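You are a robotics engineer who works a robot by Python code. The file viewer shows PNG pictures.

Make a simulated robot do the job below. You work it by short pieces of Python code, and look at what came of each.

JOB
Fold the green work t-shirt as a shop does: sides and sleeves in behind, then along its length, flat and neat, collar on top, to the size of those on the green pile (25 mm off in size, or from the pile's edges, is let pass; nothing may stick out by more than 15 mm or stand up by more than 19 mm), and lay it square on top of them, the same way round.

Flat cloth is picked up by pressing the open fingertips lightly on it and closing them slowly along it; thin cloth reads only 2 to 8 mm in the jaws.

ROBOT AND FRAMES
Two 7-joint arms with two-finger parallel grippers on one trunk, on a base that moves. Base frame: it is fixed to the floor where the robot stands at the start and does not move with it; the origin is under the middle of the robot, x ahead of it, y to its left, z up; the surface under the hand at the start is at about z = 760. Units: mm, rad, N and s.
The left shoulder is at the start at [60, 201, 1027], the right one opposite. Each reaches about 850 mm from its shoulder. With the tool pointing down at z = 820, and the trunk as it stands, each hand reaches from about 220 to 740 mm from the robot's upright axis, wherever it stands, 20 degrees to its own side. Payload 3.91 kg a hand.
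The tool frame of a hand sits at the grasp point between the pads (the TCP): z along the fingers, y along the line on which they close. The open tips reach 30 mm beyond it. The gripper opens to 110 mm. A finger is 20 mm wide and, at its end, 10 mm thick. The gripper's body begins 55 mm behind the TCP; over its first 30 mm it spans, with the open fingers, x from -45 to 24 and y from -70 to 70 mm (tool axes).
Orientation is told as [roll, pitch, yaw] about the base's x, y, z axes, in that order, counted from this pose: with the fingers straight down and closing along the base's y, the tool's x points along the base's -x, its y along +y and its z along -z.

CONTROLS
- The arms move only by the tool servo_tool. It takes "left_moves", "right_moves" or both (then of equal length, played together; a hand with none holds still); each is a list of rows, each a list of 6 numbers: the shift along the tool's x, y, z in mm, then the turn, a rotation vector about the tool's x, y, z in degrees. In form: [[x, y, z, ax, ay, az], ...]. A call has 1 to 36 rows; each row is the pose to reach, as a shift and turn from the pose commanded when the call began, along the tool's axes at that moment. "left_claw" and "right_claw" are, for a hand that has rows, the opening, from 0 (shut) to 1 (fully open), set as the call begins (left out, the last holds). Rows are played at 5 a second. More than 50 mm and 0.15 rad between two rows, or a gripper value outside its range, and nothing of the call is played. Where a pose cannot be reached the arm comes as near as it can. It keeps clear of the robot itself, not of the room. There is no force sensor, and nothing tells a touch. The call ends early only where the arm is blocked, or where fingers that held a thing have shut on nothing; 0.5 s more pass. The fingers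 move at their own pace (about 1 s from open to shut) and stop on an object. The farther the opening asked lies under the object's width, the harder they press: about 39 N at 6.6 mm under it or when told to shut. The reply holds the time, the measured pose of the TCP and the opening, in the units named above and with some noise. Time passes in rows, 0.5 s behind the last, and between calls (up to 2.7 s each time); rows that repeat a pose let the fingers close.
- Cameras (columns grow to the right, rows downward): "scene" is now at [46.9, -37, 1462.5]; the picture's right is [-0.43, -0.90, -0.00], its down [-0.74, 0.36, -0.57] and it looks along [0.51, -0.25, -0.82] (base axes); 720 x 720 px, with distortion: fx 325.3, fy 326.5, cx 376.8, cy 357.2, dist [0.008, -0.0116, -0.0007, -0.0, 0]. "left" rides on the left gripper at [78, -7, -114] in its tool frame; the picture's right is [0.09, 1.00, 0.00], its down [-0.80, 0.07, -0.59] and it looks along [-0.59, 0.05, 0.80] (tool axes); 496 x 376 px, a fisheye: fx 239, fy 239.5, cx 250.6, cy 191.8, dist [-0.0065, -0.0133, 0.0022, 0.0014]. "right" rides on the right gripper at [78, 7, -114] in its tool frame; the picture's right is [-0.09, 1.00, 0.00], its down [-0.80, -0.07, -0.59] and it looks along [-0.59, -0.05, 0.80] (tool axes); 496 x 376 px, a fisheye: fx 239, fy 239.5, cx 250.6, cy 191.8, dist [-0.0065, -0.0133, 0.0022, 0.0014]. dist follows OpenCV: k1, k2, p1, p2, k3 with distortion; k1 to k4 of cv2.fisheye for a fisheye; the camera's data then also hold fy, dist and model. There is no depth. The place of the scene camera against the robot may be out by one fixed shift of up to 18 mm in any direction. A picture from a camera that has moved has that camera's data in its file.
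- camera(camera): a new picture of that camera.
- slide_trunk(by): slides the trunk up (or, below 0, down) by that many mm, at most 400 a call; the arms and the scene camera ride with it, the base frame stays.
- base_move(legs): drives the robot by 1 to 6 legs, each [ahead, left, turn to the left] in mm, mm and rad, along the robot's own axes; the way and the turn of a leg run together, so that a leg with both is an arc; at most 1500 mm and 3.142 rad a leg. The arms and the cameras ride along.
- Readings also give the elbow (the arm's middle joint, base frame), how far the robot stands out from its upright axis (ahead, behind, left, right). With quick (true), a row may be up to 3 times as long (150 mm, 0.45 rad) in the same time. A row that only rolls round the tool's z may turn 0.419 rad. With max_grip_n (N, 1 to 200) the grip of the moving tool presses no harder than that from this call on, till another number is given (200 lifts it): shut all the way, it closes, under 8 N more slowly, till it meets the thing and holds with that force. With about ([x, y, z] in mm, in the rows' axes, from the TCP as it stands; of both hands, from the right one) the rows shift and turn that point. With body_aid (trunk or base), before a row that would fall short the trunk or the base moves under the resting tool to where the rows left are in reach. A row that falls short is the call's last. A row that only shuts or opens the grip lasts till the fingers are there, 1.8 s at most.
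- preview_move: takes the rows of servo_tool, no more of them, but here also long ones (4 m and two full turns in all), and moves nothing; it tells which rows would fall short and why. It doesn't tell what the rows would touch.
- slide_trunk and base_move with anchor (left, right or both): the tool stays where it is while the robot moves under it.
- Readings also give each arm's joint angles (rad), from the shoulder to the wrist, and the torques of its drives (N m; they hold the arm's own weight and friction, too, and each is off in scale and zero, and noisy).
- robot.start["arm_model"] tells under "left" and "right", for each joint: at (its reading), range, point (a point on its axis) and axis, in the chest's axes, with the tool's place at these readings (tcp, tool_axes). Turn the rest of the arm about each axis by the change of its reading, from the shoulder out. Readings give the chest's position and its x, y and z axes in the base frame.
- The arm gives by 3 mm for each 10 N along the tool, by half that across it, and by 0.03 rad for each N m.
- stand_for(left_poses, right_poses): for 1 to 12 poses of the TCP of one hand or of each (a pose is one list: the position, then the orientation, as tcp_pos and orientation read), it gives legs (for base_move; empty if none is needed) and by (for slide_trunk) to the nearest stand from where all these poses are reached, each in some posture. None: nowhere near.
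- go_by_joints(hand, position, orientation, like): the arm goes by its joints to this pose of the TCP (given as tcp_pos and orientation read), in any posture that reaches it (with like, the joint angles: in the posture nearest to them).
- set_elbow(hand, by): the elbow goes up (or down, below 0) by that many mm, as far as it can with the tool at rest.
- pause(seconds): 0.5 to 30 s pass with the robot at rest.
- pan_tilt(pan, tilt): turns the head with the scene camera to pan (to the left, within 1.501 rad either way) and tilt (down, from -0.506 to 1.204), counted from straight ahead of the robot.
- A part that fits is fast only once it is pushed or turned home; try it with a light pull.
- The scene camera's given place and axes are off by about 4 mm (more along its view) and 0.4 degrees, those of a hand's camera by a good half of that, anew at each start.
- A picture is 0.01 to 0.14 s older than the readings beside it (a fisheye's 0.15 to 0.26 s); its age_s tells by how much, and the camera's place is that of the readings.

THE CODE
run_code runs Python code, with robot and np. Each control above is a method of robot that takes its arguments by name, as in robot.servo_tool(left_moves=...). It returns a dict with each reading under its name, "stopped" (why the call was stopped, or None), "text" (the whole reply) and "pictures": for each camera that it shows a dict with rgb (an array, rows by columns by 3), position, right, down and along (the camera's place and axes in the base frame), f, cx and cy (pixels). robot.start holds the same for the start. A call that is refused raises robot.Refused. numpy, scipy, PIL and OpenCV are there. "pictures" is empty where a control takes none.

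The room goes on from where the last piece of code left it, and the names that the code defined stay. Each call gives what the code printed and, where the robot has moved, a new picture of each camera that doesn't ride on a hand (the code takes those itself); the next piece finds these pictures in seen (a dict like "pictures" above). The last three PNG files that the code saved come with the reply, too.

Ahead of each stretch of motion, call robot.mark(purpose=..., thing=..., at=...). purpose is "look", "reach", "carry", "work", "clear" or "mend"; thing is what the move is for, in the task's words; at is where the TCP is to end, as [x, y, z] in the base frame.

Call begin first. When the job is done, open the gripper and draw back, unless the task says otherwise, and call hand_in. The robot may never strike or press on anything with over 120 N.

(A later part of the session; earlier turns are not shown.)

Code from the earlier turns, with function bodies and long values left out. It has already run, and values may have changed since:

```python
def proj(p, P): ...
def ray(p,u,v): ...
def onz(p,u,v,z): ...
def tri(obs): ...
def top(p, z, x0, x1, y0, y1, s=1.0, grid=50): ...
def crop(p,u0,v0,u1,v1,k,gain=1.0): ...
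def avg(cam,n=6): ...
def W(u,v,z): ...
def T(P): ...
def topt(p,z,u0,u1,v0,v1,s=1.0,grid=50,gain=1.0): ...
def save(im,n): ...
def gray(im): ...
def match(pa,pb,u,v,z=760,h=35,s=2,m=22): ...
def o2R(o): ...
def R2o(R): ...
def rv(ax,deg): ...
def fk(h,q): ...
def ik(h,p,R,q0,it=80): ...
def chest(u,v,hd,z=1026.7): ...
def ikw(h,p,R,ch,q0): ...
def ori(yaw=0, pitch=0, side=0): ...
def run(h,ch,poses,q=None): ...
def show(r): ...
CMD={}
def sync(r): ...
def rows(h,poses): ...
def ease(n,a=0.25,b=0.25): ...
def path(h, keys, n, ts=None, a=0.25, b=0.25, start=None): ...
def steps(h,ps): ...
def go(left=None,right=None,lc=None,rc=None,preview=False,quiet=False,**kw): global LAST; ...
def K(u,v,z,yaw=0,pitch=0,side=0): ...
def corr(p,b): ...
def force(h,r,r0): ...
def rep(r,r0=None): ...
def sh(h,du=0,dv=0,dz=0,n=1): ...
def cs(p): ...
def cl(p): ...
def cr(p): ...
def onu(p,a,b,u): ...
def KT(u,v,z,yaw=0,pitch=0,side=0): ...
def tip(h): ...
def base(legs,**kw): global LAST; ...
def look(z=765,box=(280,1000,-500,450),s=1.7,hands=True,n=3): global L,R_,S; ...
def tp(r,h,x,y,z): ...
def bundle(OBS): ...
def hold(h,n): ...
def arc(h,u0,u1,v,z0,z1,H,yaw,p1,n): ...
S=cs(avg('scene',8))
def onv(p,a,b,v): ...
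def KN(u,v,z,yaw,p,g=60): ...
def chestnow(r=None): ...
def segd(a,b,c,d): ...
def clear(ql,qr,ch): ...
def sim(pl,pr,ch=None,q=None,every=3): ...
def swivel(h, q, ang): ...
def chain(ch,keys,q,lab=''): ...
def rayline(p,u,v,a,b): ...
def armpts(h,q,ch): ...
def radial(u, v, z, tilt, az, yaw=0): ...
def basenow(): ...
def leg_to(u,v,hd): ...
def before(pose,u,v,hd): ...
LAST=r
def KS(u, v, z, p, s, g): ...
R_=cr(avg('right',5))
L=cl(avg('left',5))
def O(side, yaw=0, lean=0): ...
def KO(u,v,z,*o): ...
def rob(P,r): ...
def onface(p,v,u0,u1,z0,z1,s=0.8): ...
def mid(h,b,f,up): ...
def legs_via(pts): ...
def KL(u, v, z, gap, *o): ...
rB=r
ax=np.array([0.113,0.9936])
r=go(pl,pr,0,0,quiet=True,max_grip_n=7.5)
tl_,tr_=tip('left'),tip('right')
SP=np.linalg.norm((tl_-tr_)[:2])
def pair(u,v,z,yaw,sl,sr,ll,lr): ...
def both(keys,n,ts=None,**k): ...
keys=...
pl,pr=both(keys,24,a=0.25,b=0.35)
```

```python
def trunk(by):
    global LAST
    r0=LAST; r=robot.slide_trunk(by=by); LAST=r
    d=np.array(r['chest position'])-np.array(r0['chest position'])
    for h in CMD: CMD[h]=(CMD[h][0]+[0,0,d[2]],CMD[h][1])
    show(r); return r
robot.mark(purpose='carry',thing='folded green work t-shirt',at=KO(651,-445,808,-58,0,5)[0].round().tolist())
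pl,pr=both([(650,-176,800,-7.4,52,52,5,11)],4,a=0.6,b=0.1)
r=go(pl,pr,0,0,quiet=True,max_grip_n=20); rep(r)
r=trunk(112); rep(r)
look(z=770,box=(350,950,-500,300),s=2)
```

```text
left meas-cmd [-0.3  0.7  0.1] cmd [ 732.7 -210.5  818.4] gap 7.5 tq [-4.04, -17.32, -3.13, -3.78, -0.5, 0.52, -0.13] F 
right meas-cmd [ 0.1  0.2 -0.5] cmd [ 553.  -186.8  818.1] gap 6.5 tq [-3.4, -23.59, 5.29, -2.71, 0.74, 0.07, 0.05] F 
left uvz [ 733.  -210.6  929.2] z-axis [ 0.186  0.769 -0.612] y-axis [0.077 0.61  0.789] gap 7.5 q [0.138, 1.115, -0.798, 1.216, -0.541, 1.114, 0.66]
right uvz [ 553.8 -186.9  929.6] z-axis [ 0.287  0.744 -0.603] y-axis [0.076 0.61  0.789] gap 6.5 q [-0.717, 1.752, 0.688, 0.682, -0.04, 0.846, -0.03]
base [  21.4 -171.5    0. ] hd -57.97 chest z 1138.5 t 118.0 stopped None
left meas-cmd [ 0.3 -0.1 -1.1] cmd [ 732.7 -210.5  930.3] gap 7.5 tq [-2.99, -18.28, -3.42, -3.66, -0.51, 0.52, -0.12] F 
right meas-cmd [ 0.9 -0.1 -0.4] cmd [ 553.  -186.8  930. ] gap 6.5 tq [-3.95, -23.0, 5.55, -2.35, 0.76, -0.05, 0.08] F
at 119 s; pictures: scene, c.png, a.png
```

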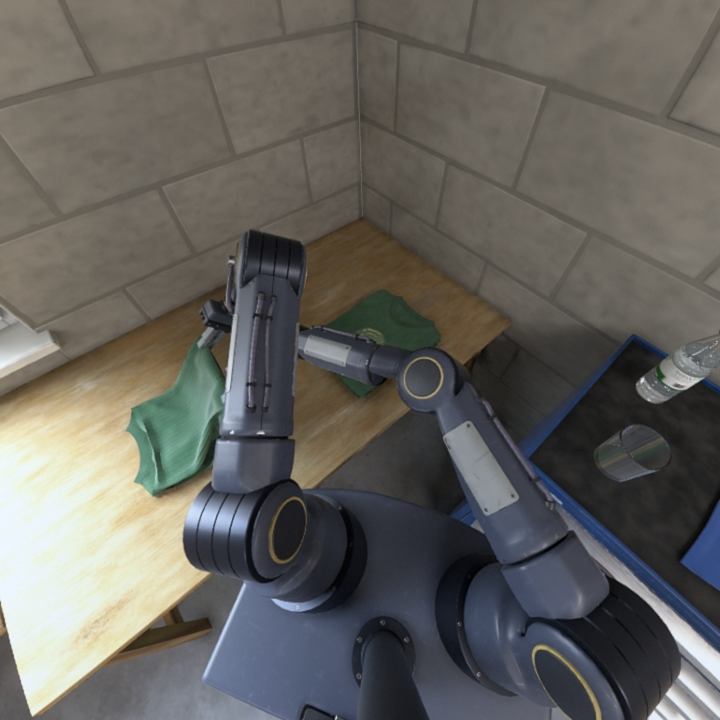

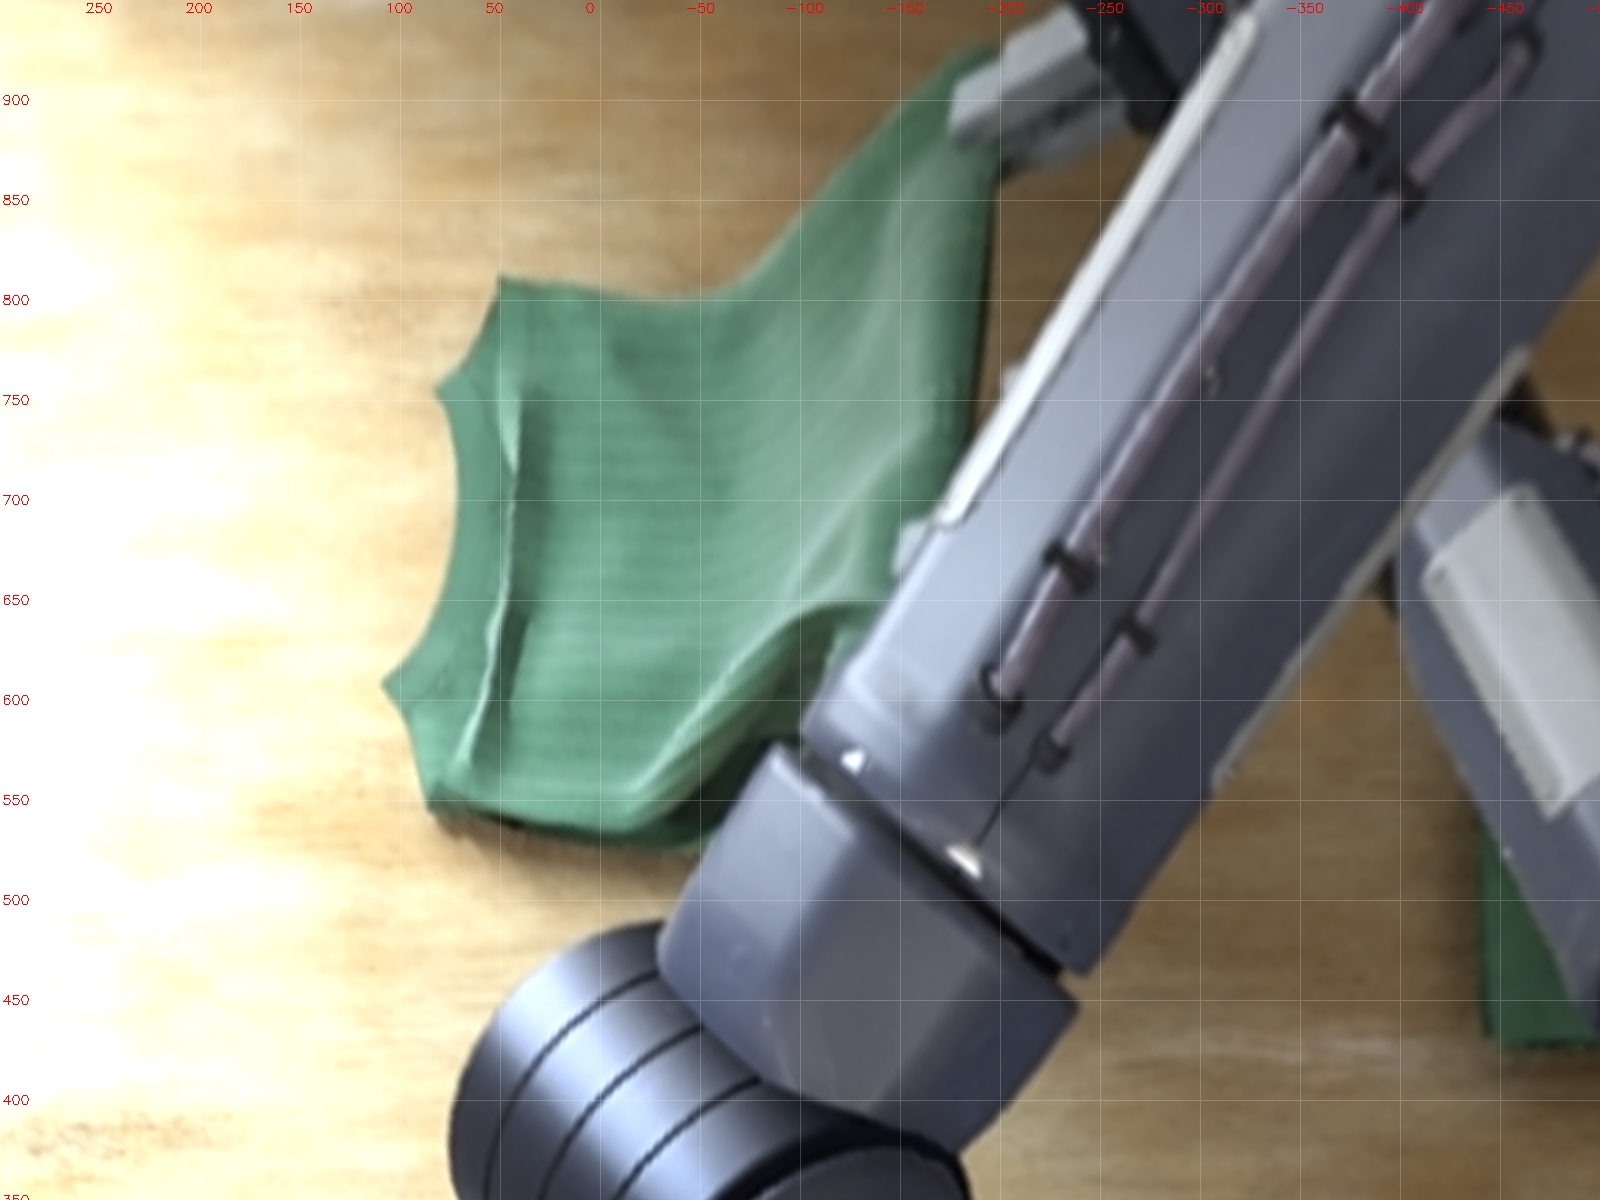

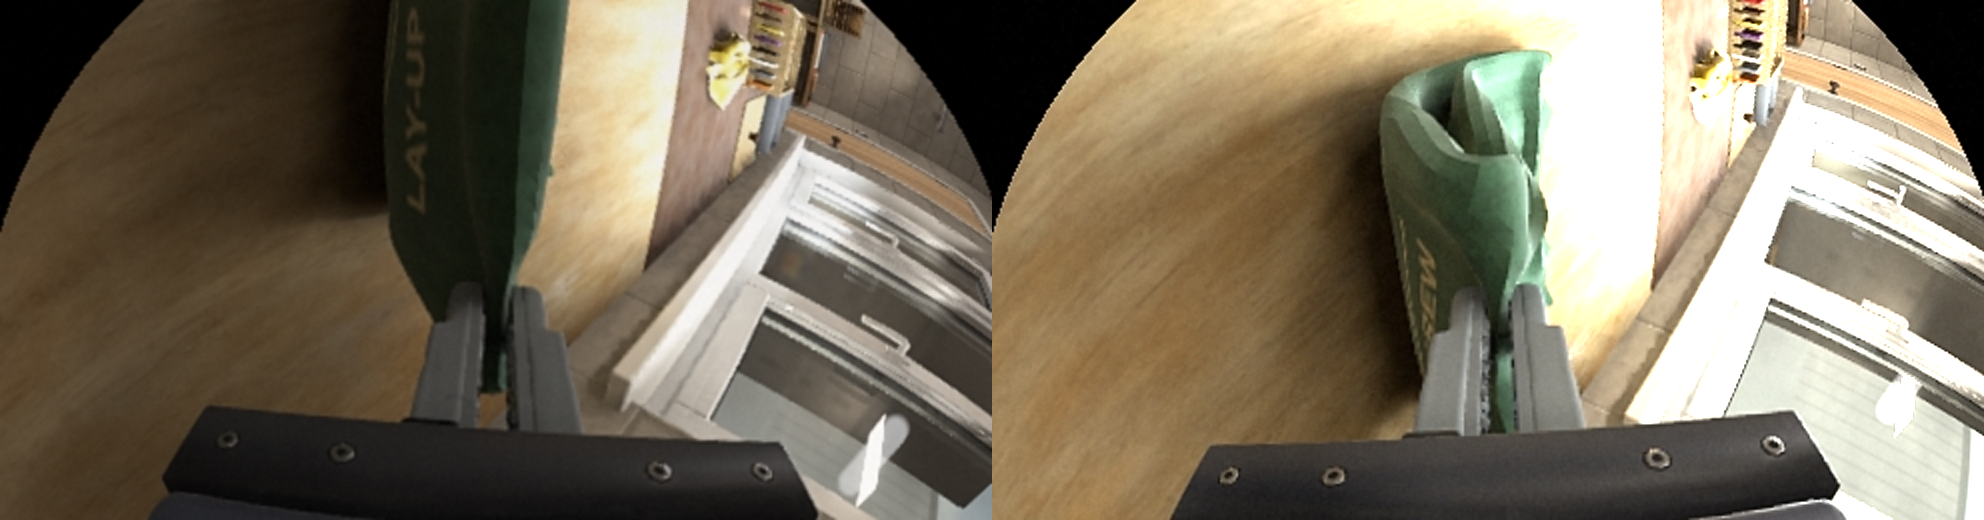

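```python
import inspect
print(LAST['text'] if isinstance(LAST,dict) and 'text' in LAST else LAST)
look()
```

```text
clock: 118.0
left_tcp_pos: [591.6, -481.3, 929.2]
left_orientation: [0.911, -0.054, -0.599]
left_finger_gap: 7.5
left_joint angles: [0.138, 1.115, -0.798, 1.216, -0.541, 1.114, 0.66]
left_joint torques: [-2.99, -18.28, -3.42, -3.66, -0.51, 0.52, -0.12]
left_elbow: [297.0, -481.0, 1264.0]
right_tcp_pos: [436.1, -389.2, 929.6]
right_orientation: [0.918, -0.119, -0.681]
right_finger_gap: 6.5
right_joint angles: [-0.717, 1.752, 0.688, 0.682, -0.04, 0.846, -0.03]
right_joint torques: [-3.95, -23.0, 5.55, -2.35, 0.76, -0.05, 0.08]
right_elbow: [26.0, -472.0, 1157.0]
trunk travel left (down, up): [-583.0, 7.0]
robot x, y, heading: [-47.6, -166.1, -1.415]
stands out: [570.0, 290.0, 610.0, 300.0]
chest position: [-43.5, -171.9, 1138.5]
chest axes: [[0.1542, -0.988, -0.0025], [0.988, 0.1542, -0.0021], [0.0024, -0.0021, 1.0]]
head pan, tilt: [0.3, 0.967]
at 119 s; pictures: c.png, a.png
```

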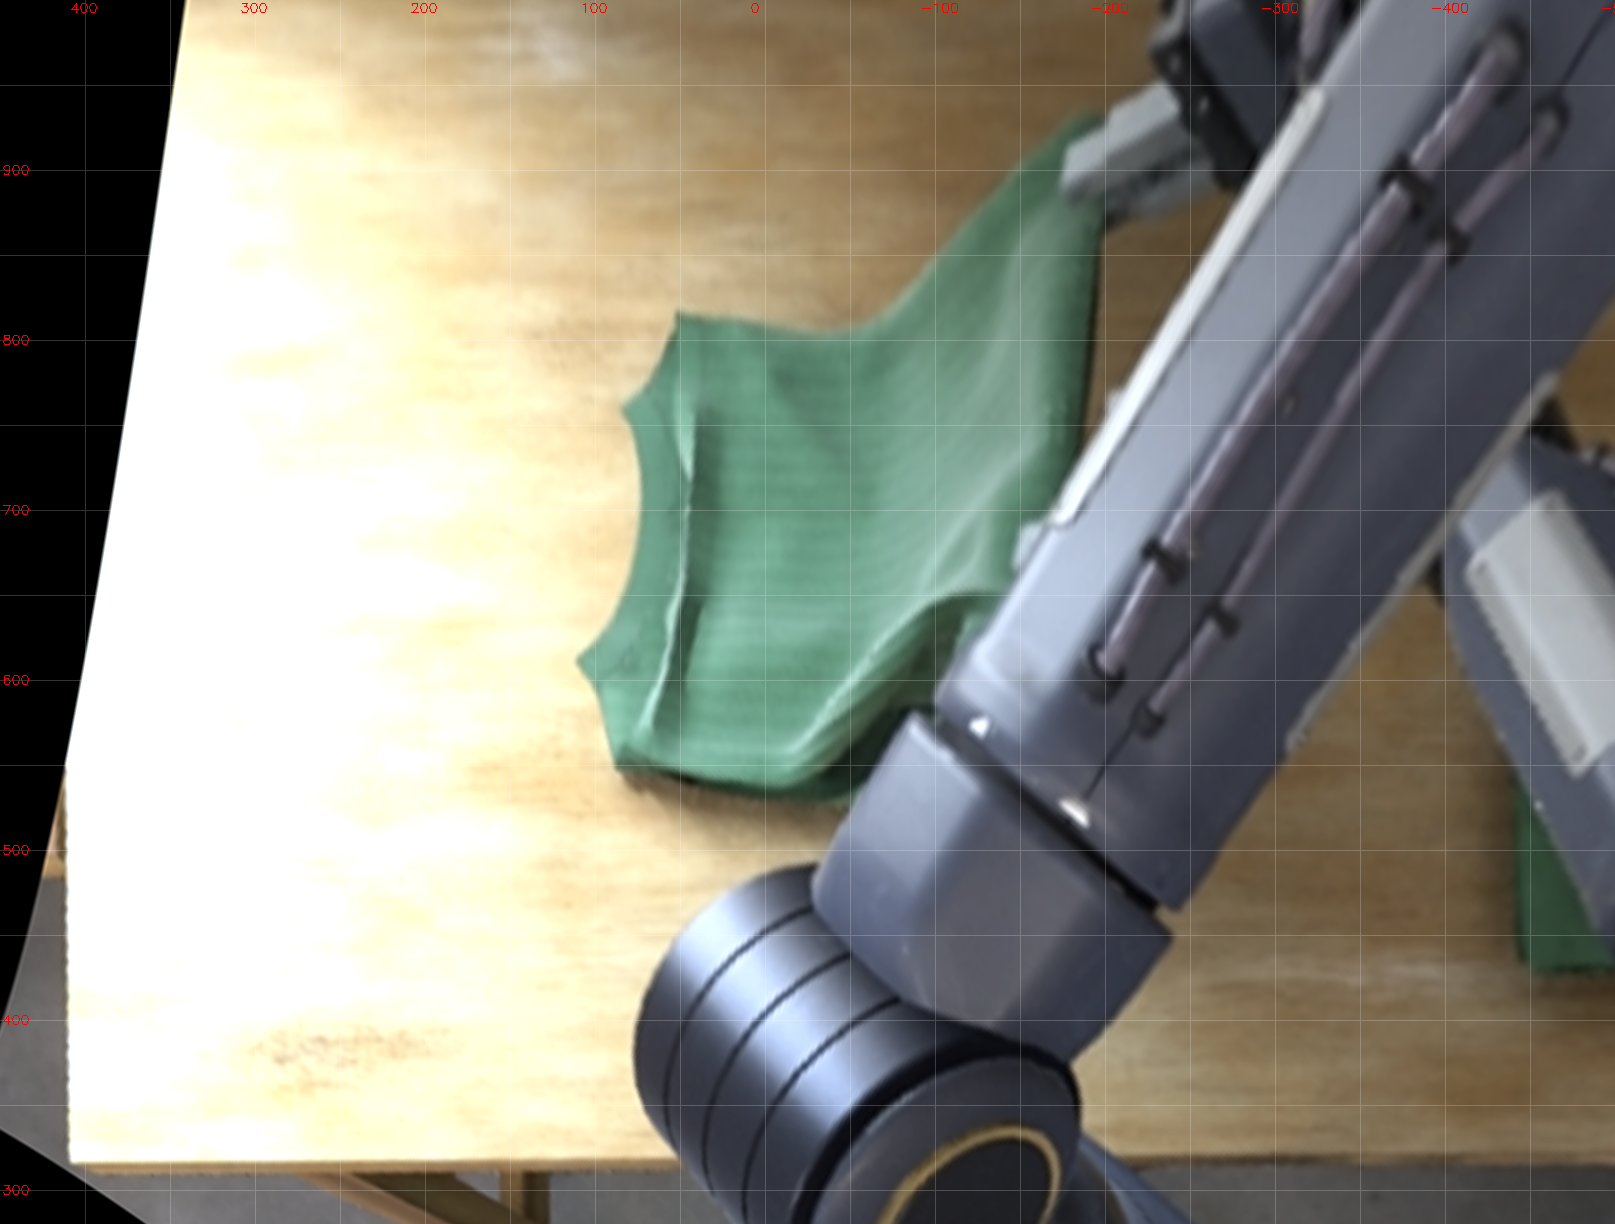

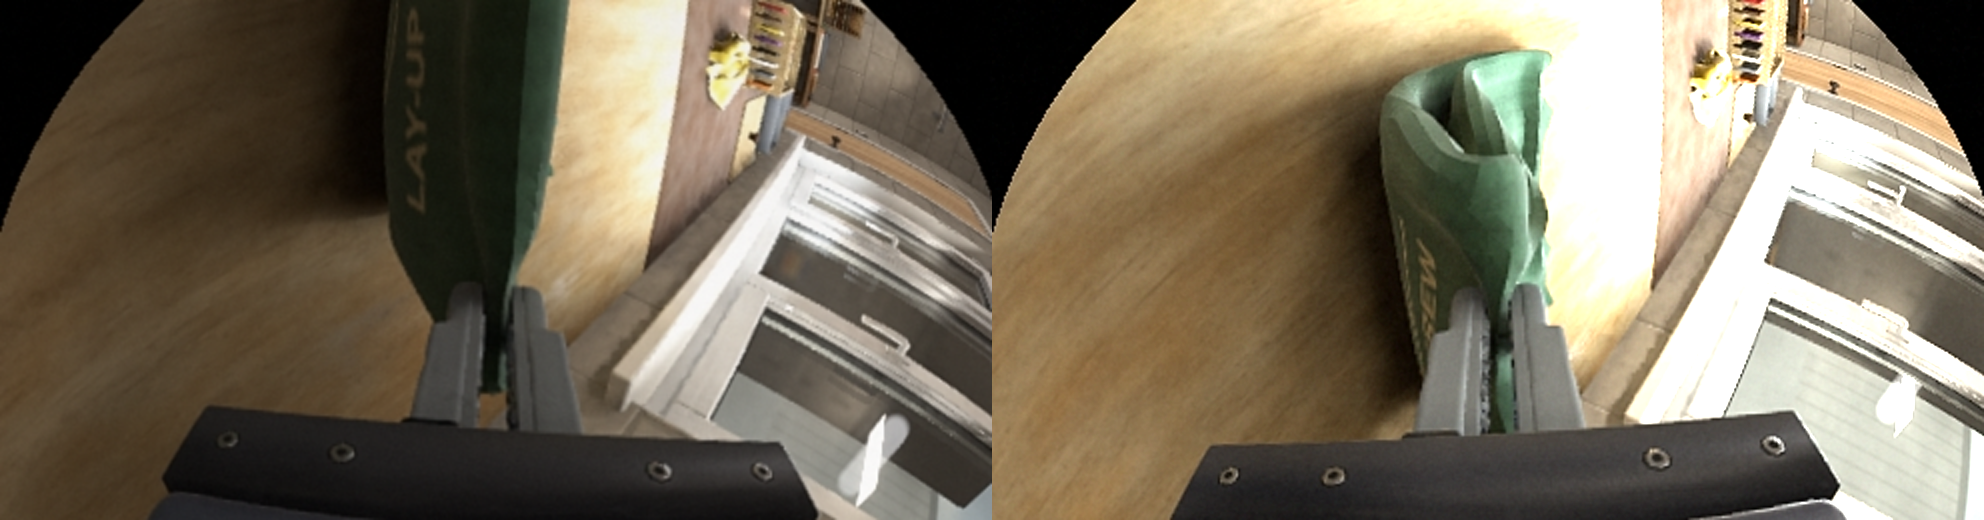

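```python
keys=[(640,-225,1010,-8,15,24,5,11),(615,-285,1150,-9,-15,-5,5,11),(585,-390,1190,-5,-26,-15,6,12)]
pl,pr=both(keys,22)
go(pl,pr,preview=True)
q=sim(pl,pr,every=2)
print(LAST['left_joint angles'])
```

```text
left 22 max step [25.312  0.129]
right 22 max step [25.551  0.098]
every row is in reach
1 [ 732. -213.  938.] [ 553. -190.  938.] err 0 0 clear 40 (4, 3) [ 0.13  1.07 -0.79  1.24 -0.53  1.1   0.64] [-0.72  1.72  0.66  0.71 -0.05  0.84  0.  ]
3 [ 731. -220.  962.] [ 551. -198.  961.] err 0 0 clear 40 (4, 3) [ 0.13  0.94 -0.74  1.28 -0.49  1.07  0.58] [-0.77  1.63  0.59  0.73 -0.09  0.87  0.1 ]
5 [ 728. -233. 1001.] [ 548. -211.  999.] err 0 0 clear 40 (4, 3) [ 0.15  0.75 -0.66  1.32 -0.4   1.04  0.46] [-0.85  1.51  0.49  0.73 -0.16  0.95  0.22]
7 [ 724. -246. 1044.] [ 544. -225. 1042.] err 0 0 clear 40 (4, 3) [ 0.21  0.58 -0.57  1.33 -0.26  1.06  0.33] [-0.94  1.43  0.39  0.68 -0.23  1.1   0.32]
9 [ 718. -259. 1092.] [ 538. -237. 1090.] err 0 0 clear 27 (1, 1) [ 0.23  0.47 -0.51  1.3  -0.16  1.14  0.25] [-1.03  1.38  0.32  0.57 -0.29  1.28  0.36]
11 [ 711. -271. 1139.] [ 532. -248. 1138.] err 0 0 clear 10 (1, 1) [ 0.26  0.38 -0.46  1.25 -0.05  1.22  0.19] [-1.11  1.39  0.25  0.39 -0.36  1.49  0.35]
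13 [ 703. -287. 1175.] [ 523. -264. 1175.] err 0 0 clear 1 (1, 1) [ 0.29  0.33 -0.41  1.22  0.08  1.27  0.15] [-1.17  1.46  0.18  0.12 -0.43  1.72  0.29]
15 [ 693. -314. 1196.] [ 513. -293. 1197.] err 0 0 clear 8 (1, 1) [ 0.26  0.3  -0.39  1.22  0.13  1.27  0.21] [-1.16  1.37  0.15  0.22 -0.47  1.71  0.23]
17 [ 682. -350. 1211.] [ 501. -334. 1212.] err 0 0 clear 26 (1, 1) [ 0.21  0.3  -0.36  1.22  0.16  1.23  0.3 ] [-1.11  1.26  0.12  0.4  -0.51  1.65  0.18]
19 [ 674. -376. 1216.] [ 493. -364. 1217.] err 0 0 clear 38 (1, 1) [ 0.18  0.3  -0.35  1.22  0.17  1.2   0.35] [-1.07  1.19  0.11  0.5  -0.53  1.6   0.14]
21 [ 672. -384. 1217.] [ 491. -374. 1218.] err 0 0 clear 39 (4, 3) [ 0.16  0.31 -0.34  1.23  0.18  1.18  0.37] [-1.06  1.17  0.1   0.53 -0.54  1.59  0.13]
[0.138, 1.115, -0.798, 1.216, -0.541, 1.114, 0.66]
at 119 s; pictures: scene
```

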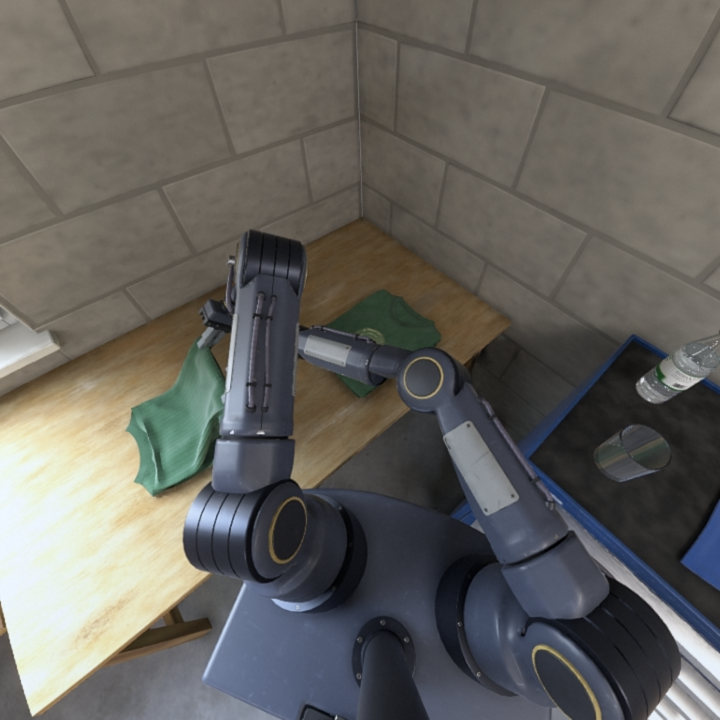

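```python
keys=[(636,-240,1005,-8,15,22,5,11),(610,-318,1125,-9,-14,-5,5,11),(582,-410,1190,-5,-28,-17,6,12)]
pl,pr=both(keys,22)
go(pl,pr,preview=True)
q=sim(pl,pr,every=2)
saveCMD=dict(CMD)
CMD['left'],CMD['right']=pl[-1],pr[-1]
keys2=[(566,-600,1190,-1,-42,-36,6,11),(563,-800,1160,0,-60,-58,6,10)]
pl2,pr2=both(keys2,22)
q2=sim(pl2,pr2,q=q,every=2)
CMD['left'],CMD['right']=pl2[-1],pr2[-1]
keys3=[(563,-780,1110,0,-60,-58,6,10),(563,-620,960,0,-58,-58,6,10),(563,-445,808,0,-58,-58,6,10)]
pl3,pr3=both(keys3,30)
q3=sim(pl3,pr3,q=q2,every=2)
CMD.update(saveCMD)
```

```text
left 22 max step [22.786  0.124]
right 22 max step [22.837  0.1  ]
every row is in reach
1 [ 732. -214.  938.] [ 552. -190.  937.] err 0 0 clear 40 (4, 3) [ 0.13  1.07 -0.79  1.23 -0.53  1.1   0.64] [-0.72  1.72  0.66  0.71 -0.05  0.84  0.  ]
3 [ 730. -224.  960.] [ 550. -201.  959.] err 0 0 clear 40 (4, 3) [ 0.12  0.96 -0.74  1.27 -0.49  1.07  0.58] [-0.76  1.63  0.59  0.74 -0.09  0.86  0.09]
5 [ 726. -241.  995.] [ 546. -218.  994.] err 0 0 clear 40 (4, 3) [ 0.14  0.78 -0.67  1.31 -0.4   1.05  0.48] [-0.84  1.51  0.48  0.75 -0.16  0.94  0.21]
7 [ 720. -260. 1035.] [ 540. -238. 1033.] err 0 0 clear 40 (4, 3) [ 0.18  0.62 -0.57  1.33 -0.27  1.05  0.37] [-0.92  1.42  0.37  0.72 -0.24  1.08  0.3 ]
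9 [ 714. -279. 1075.] [ 534. -257. 1074.] err 0 0 clear 31 (1, 1) [ 0.2   0.52 -0.51  1.31 -0.17  1.11  0.3 ] [-0.99  1.36  0.31  0.66 -0.3   1.22  0.34]
11 [ 706. -299. 1115.] [ 527. -275. 1114.] err 0 0 clear 20 (1, 1) [ 0.23  0.44 -0.45  1.28 -0.06  1.16  0.25] [-1.05  1.33  0.24  0.57 -0.36  1.38  0.34]
13 [ 698. -321. 1150.] [ 518. -297. 1150.] err 0 0 clear 14 (1, 1) [ 0.25  0.38 -0.4   1.25  0.06  1.2   0.22] [-1.09  1.32  0.18  0.47 -0.44  1.52  0.31]
15 [ 688. -349. 1179.] [ 508. -327. 1180.] err 0 0 clear 21 (1, 1) [ 0.22  0.35 -0.37  1.23  0.12  1.2   0.27] [-1.09  1.27  0.14  0.48 -0.48  1.57  0.24]
17 [ 678. -378. 1201.] [ 497. -362. 1202.] err 0 0 clear 33 (1, 1) [ 0.19  0.33 -0.34  1.22  0.17  1.18  0.33] [-1.07  1.2   0.11  0.52 -0.53  1.58  0.17]
19 [ 671. -397. 1213.] [ 490. -385. 1214.] err 0 0 clear 39 (4, 3) [ 0.17  0.33 -0.33  1.22  0.19  1.16  0.38] [-1.05  1.16  0.1   0.56 -0.56  1.57  0.12]
21 [ 669. -404. 1216.] [ 488. -393. 1218.] err 0 0 clear 39 (4, 3) [ 0.16  0.32 -0.32  1.22  0.2   1.15  0.39] [-1.04  1.15  0.09  0.57 -0.57  1.57  0.11]
1 [ 668. -412. 1216.] [ 487. -402. 1218.] err 0 0 clear 39 (4, 3) [ 0.15  0.33 -0.32  1.22  0.2   1.14  0.4 ] [-1.03  1.14  0.08  0.58 -0.58  1.56  0.1 ]
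3 [ 665. -436. 1216.] [ 484. -428. 1218.] err 0 0 clear 38 (4, 3) [ 0.13  0.36 -0.31  1.21  0.22  1.1   0.44] [-1.01  1.12  0.07  0.62 -0.6   1.53  0.06]
5 [ 660. -476. 1216.] [ 479. -471. 1217.] err 0 0 clear 38 (4, 3) [ 0.1   0.41 -0.29  1.17  0.25  1.04  0.49] [-0.97  1.1   0.03  0.66 -0.65  1.48 -0.  ]
7 [ 656. -521. 1214.] [ 475. -518. 1216.] err 0 0 clear 38 (4, 3) [ 0.07  0.48 -0.27  1.12  0.28  0.98  0.54] [-0.92  1.08 -0.    0.69 -0.71  1.42 -0.06]
9 [ 653. -566. 1213.] [ 472. -564. 1214.] err 0 0 clear 37 (4, 3) [ 0.04  0.56 -0.25  1.06  0.31  0.92  0.59] [-0.88  1.08 -0.04  0.71 -0.76  1.35 -0.12]
11 [ 651. -610. 1210.] [ 470. -611. 1212.] err 0 0 clear 37 (4, 3) [ 0.03  0.65 -0.22  0.97  0.35  0.86  0.61] [-0.83  1.09 -0.08  0.7  -0.82  1.28 -0.17]
13 [ 649. -655. 1204.] [ 469. -657. 1205.] err 0 0 clear 37 (4, 3) [ 0.02  0.75 -0.19  0.88  0.39  0.8   0.63] [-0.79  1.12 -0.12  0.69 -0.88  1.2  -0.19]
15 [ 649. -701. 1194.] [ 468. -702. 1195.] err 0 0 clear 36 (4, 3) [ 0.02  0.87 -0.16  0.75  0.42  0.75  0.63] [-0.74  1.16 -0.16  0.66 -0.93  1.12 -0.2 ]
17 [ 648. -741. 1184.] [ 468. -742. 1185.] err 0 0 clear 36 (4, 3) [ 0.02  1.   -0.13  0.58  0.45  0.73  0.65] [-0.69  1.21 -0.2   0.61 -0.98  1.05 -0.21]
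19 [ 649. -766. 1177.] [ 469. -767. 1178.] err 0 0 clear 36 (4, 3) [ 0.02  1.1  -0.13  0.44  0.46  0.73  0.67] [-0.66  1.26 -0.22  0.57 -1.01  1.01 -0.22]
21 [ 649. -774. 1175.] [ 469. -775. 1176.] err 0 0 clear 35 (4, 3) [ 0.02  1.14 -0.13  0.38  0.46  0.74  0.68] [-0.65  1.27 -0.23  0.55 -1.02  1.   -0.22]
1 [ 649. -772. 1169.] [ 469. -773. 1170.] err 0 0 clear 35 (4, 3) [ 0.03  1.13 -0.12  0.42  0.47  0.72  0.66] [-0.65  1.27 -0.24  0.57 -1.02  0.99 -0.2 ]
3 [ 649. -766. 1152.] [ 469. -767. 1152.] err 0 0 clear 36 (4, 3) [ 0.05  1.1  -0.09  0.52  0.49  0.65  0.59] [-0.67  1.27 -0.25  0.63 -1.04  0.96 -0.13]
5 [ 649. -754. 1125.] [ 469. -755. 1126.] err 0 0 clear 35 (4, 3) [ 0.09  1.06 -0.03  0.67  0.52  0.56  0.49] [-0.69  1.28 -0.28  0.72 -1.07  0.92 -0.03]
7 [ 649. -731. 1093.] [ 469. -732. 1094.] err 0 0 clear 35 (4, 3) [0.16 1.02 0.06 0.84 0.56 0.46 0.35] [-0.74  1.29 -0.32  0.83 -1.1   0.88  0.1 ]
9 [ 649. -700. 1062.] [ 469. -701. 1062.] err 0 0 clear 35 (4, 3) [0.27 0.98 0.18 1.   0.6  0.37 0.19] [-0.8   1.31 -0.35  0.93 -1.13  0.86  0.23]
11 [ 649. -665. 1032.] [ 469. -665. 1033.] err 0 0 clear 35 (4, 3) [0.4  0.95 0.31 1.15 0.63 0.29 0.03] [-0.86  1.34 -0.37  1.01 -1.15  0.86  0.36]
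13 [ 649. -628. 1004.] [ 469. -628. 1004.] err 0 0 clear 35 (4, 3) [ 0.56  0.95  0.44  1.28  0.64  0.22 -0.11] [-0.93  1.39 -0.38  1.07 -1.16  0.87  0.47]
15 [ 649. -593.  974.] [ 469. -593.  974.] err 0 0 clear 35 (4, 3) [ 0.71  0.98  0.57  1.37  0.63  0.17 -0.24] [-0.99  1.44 -0.37  1.09 -1.16  0.89  0.56]
17 [ 649. -560.  945.] [ 469. -560.  944.] err 0 0 clear 35 (4, 3) [ 0.86  1.03  0.68  1.45  0.6   0.13 -0.35] [-1.04  1.51 -0.36  1.1  -1.15  0.91  0.64]
19 [ 649. -526.  915.] [ 469. -526.  915.] err 0 0 clear 35 (4, 3) [ 0.99  1.09  0.76  1.5   0.56  0.12 -0.44] [-1.08  1.58 -0.35  1.08 -1.14  0.94  0.7 ]
21 [ 649. -492.  886.] [ 469. -493.  885.] err 0 0 clear 35 (4, 3) [ 1.11  1.15  0.81  1.53  0.52  0.12 -0.51] [-1.12  1.66 -0.32  1.04 -1.12  0.98  0.75]
23 [ 649. -461.  859.] [ 469. -461.  858.] err 0 0 clear 35 (4, 3) [ 1.21  1.21  0.83  1.55  0.48  0.14 -0.58] [-1.16  1.73 -0.3   0.98 -1.1   1.02  0.78]
25 [ 649. -438.  839.] [ 469. -438.  839.] err 0 0 clear 36 (4, 3) [ 1.28  1.25  0.84  1.55  0.45  0.16 -0.62] [-1.19  1.79 -0.27  0.93 -1.08  1.06  0.8 ]
27 [ 649. -424.  828.] [ 469. -425.  827.] err 0 0 clear 36 (4, 3) [ 1.31  1.27  0.84  1.55  0.44  0.18 -0.64] [-1.2   1.83 -0.26  0.89 -1.07  1.08  0.8 ]
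29 [ 649. -420.  824.] [ 469. -420.  824.] err 0 0 clear 35 (4, 3) [ 1.33  1.28  0.84  1.54  0.43  0.18 -0.65] [-1.21  1.84 -0.26  0.87 -1.07  1.09  0.8 ]
at 119 s; pictures: scene
```

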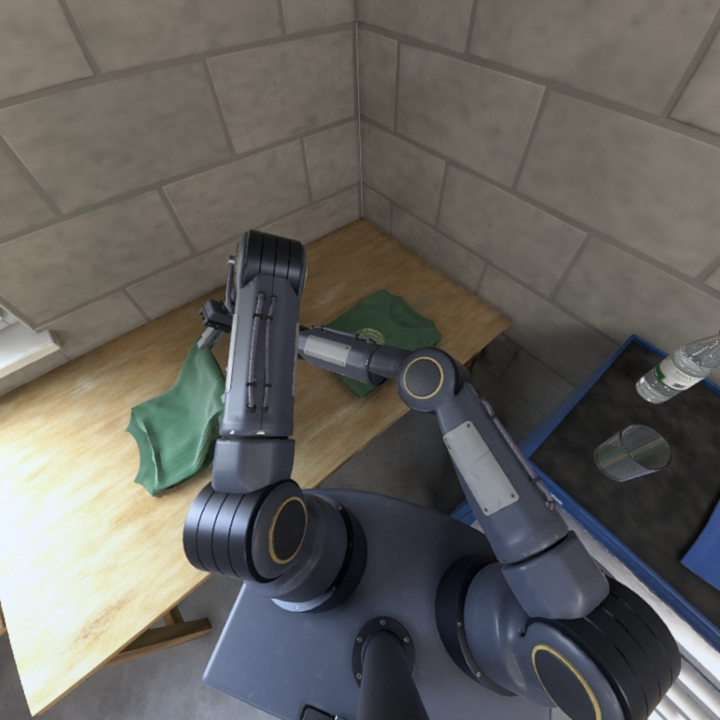

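```python
def minclear(pl,pr,q=None):
    ch=chestnow(); ql,qr=q or (LAST['left_joint angles'],LAST['right_joint angles']); out=[]
    for a,b in zip(pl,pr):
        ql,el=ikw('left',*a,ch,ql); qr,er=ikw('right',*b,ch,qr)
        out.append((clear(ql,qr,ch)[0],max(el,er)))
    o=np.array(out); return o[:,0].min().round(),o[:,1].max().round(1)
for k2 in [(610,-318,1125,-9,-14,-5,5,11),(610,-335,1120,-9,-14,-5,5,11),(610,-335,1120,-9,-14,0,5,11),(610,-335,1120,-9,-8,-5,5,11),(600,-335,1120,-9,-14,-5,5,11),(610,-335,1120,-12,-14,-5,5,11),(610,-335,1120,-9,-14,-5,5,14)]:
    pl,pr=both([(636,-245,1005,-8,15,22,5,11),k2,(582,-420,1190,-5,-28,-17,6,12)],22)
    print(k2,minclear(pl,pr))
```

```text
(610, -318, 1125, -9, -14, -5, 5, 11) (np.float64(14.0), np.float64(0.3))
(610, -335, 1120, -9, -14, -5, 5, 11) (np.float64(19.0), np.float64(0.3))
(610, -335, 1120, -9, -14, 0, 5, 11) (np.float64(34.0), np.float64(0.3))
(610, -335, 1120, -9, -8, -5, 5, 11) (np.float64(5.0), np.float64(0.3))
(600, -335, 1120, -9, -14, -5, 5, 11) (np.float64(23.0), np.float64(0.3))
(610, -335, 1120, -12, -14, -5, 5, 11) (np.float64(12.0), np.float64(0.3))
(610, -335, 1120, -9, -14, -5, 5, 14) (np.float64(25.0), np.float64(0.3))
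at 119 s; pictures: none, as the robot has not moved
```

```python
keys=[(636,-245,1005,-8,15,22,5,11),(608,-335,1120,-8,-13,-2,5,11),(582,-420,1180,-4,-26,-17,6,12)]
pl,pr=both(keys,24)
print(minclear(pl,pr))
robot.mark(purpose='carry',thing='green work t-shirt',at=((pl[-1][0]+pr[-1][0])/2).round().tolist())
r=go(pl,pr)
look(z=792,box=(300,1000,-950,50))
save(crop(S,100,150,560,560,3,1.3),'b.png')
```

```text
(np.float64(29.0), np.float64(0.3))
left uvz [ 668.8 -413.1 1206.4] z-axis [ 0.075 -0.441 -0.894] y-axis [ 0.06   0.897 -0.438] gap 6.5 q [0.133, 0.351, -0.332, 1.218, 0.161, 1.134, 0.44]
right uvz [ 487.5 -404.9 1208.3] z-axis [ 0.188 -0.301 -0.935] y-axis [ 0.066  0.954 -0.293] gap 6.0 q [-1.025, 1.136, 0.079, 0.62, -0.557, 1.518, 0.089]
base [  21.4 -171.5    0. ] hd -57.97 chest z 1138.5 t 123.8 stopped None
at 124 s; pictures: scene, c.png, a.png, b.png
```

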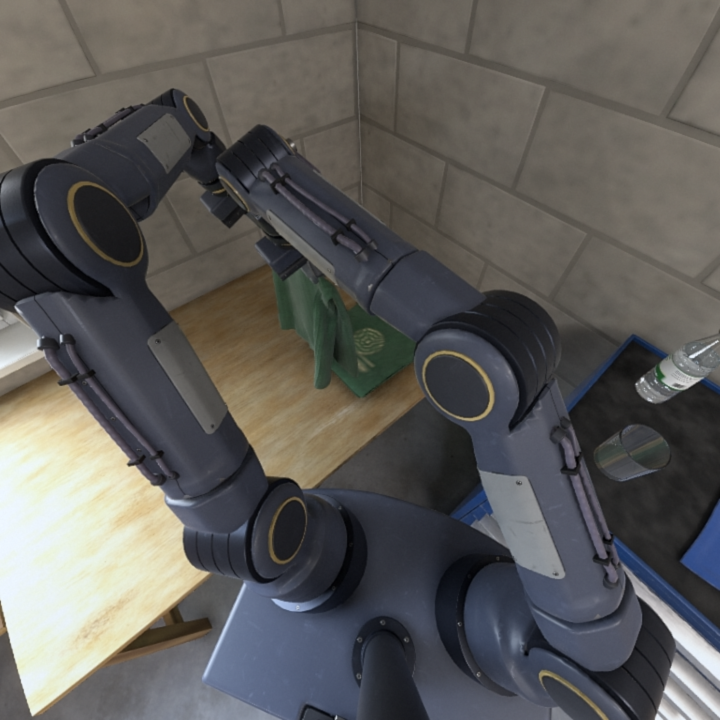

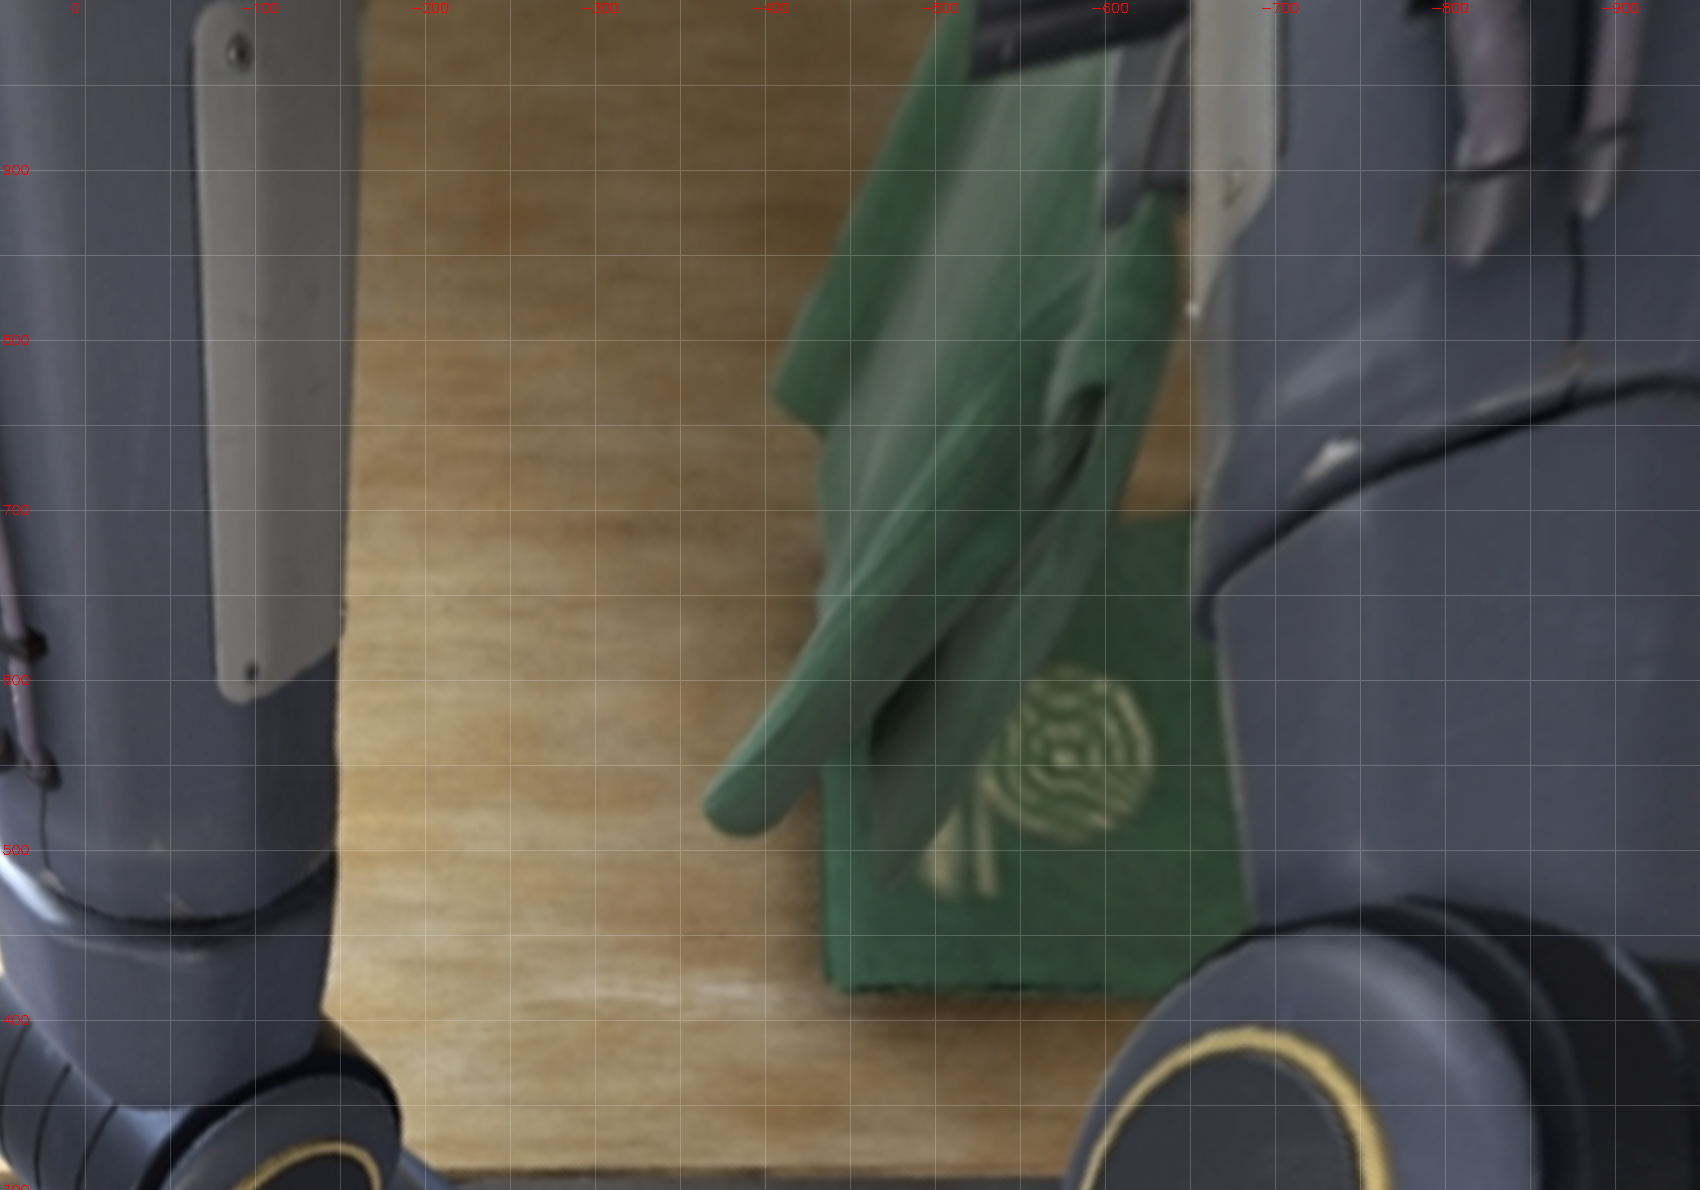

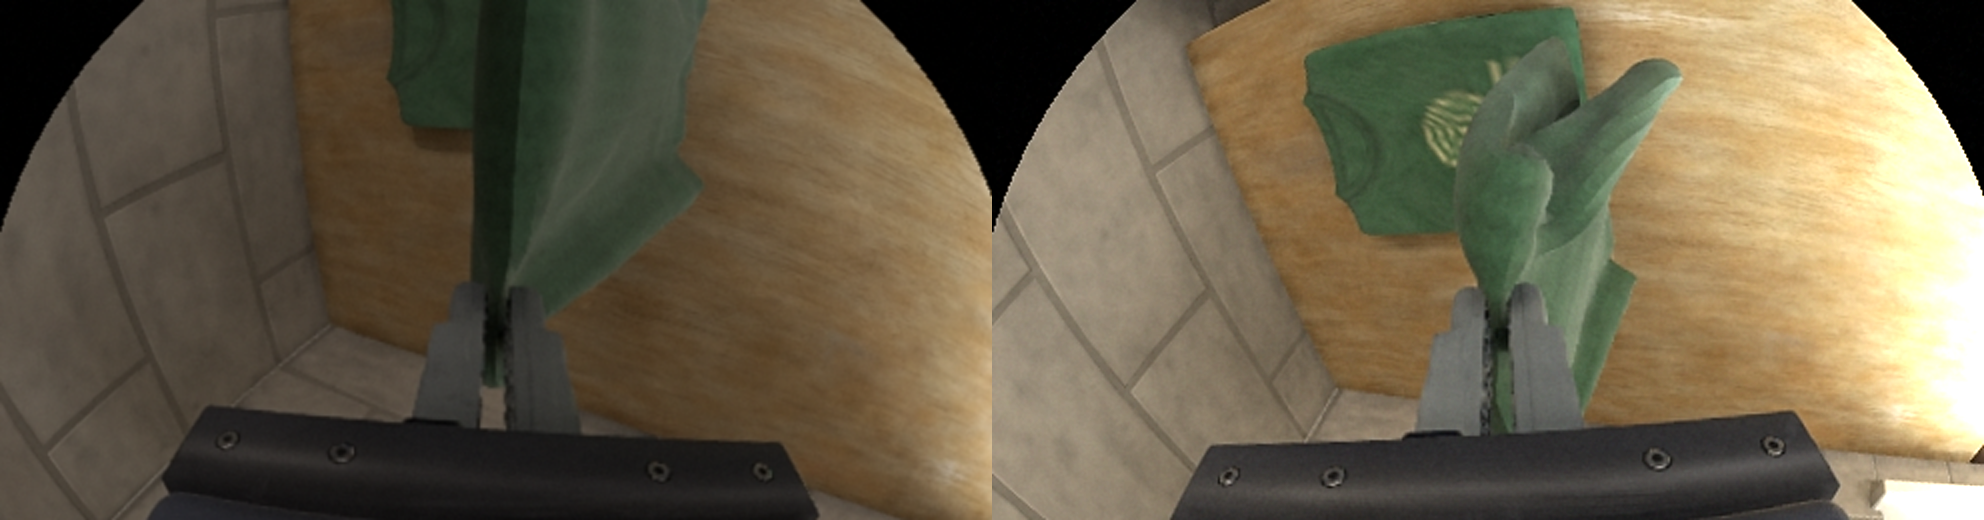

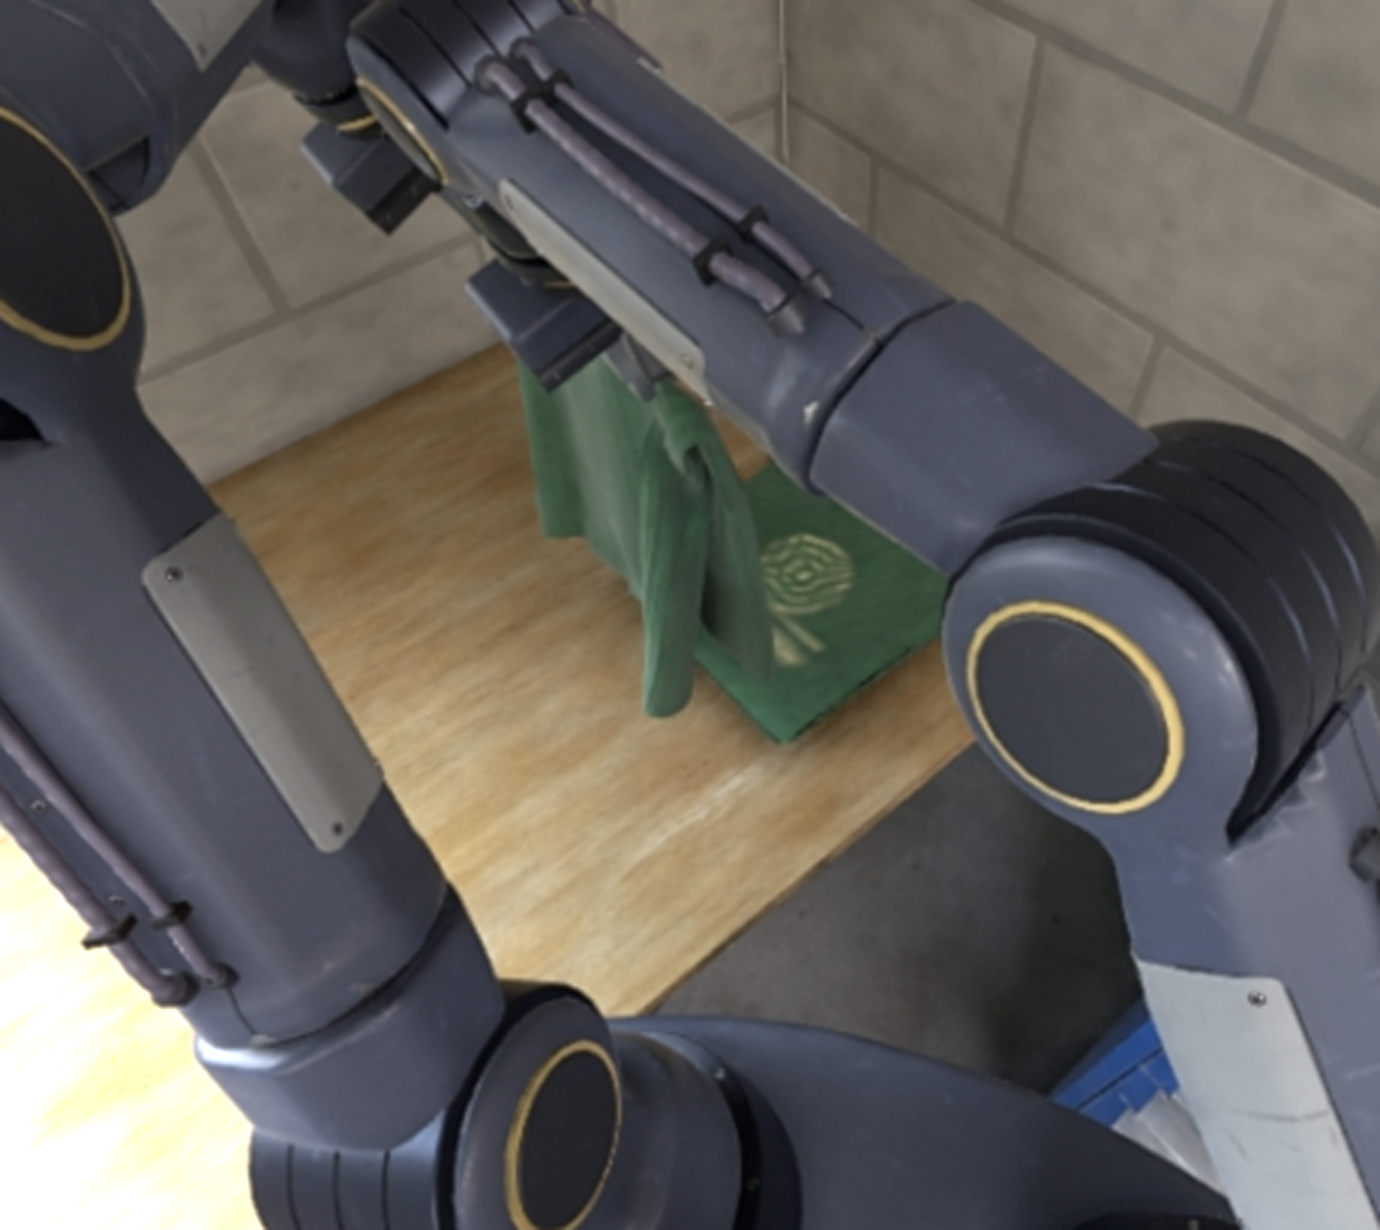

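```python
save(np.hstack([crop(R_,130,0,370,200,4,1.4),crop(L,170,0,410,200,4,1.4)]),'a.png')
save(topt(R_,792,350,760,-850,-350,2.5,gain=1.4),'b.png')
```

```text
at 124 s; pictures: a.png, b.png
```

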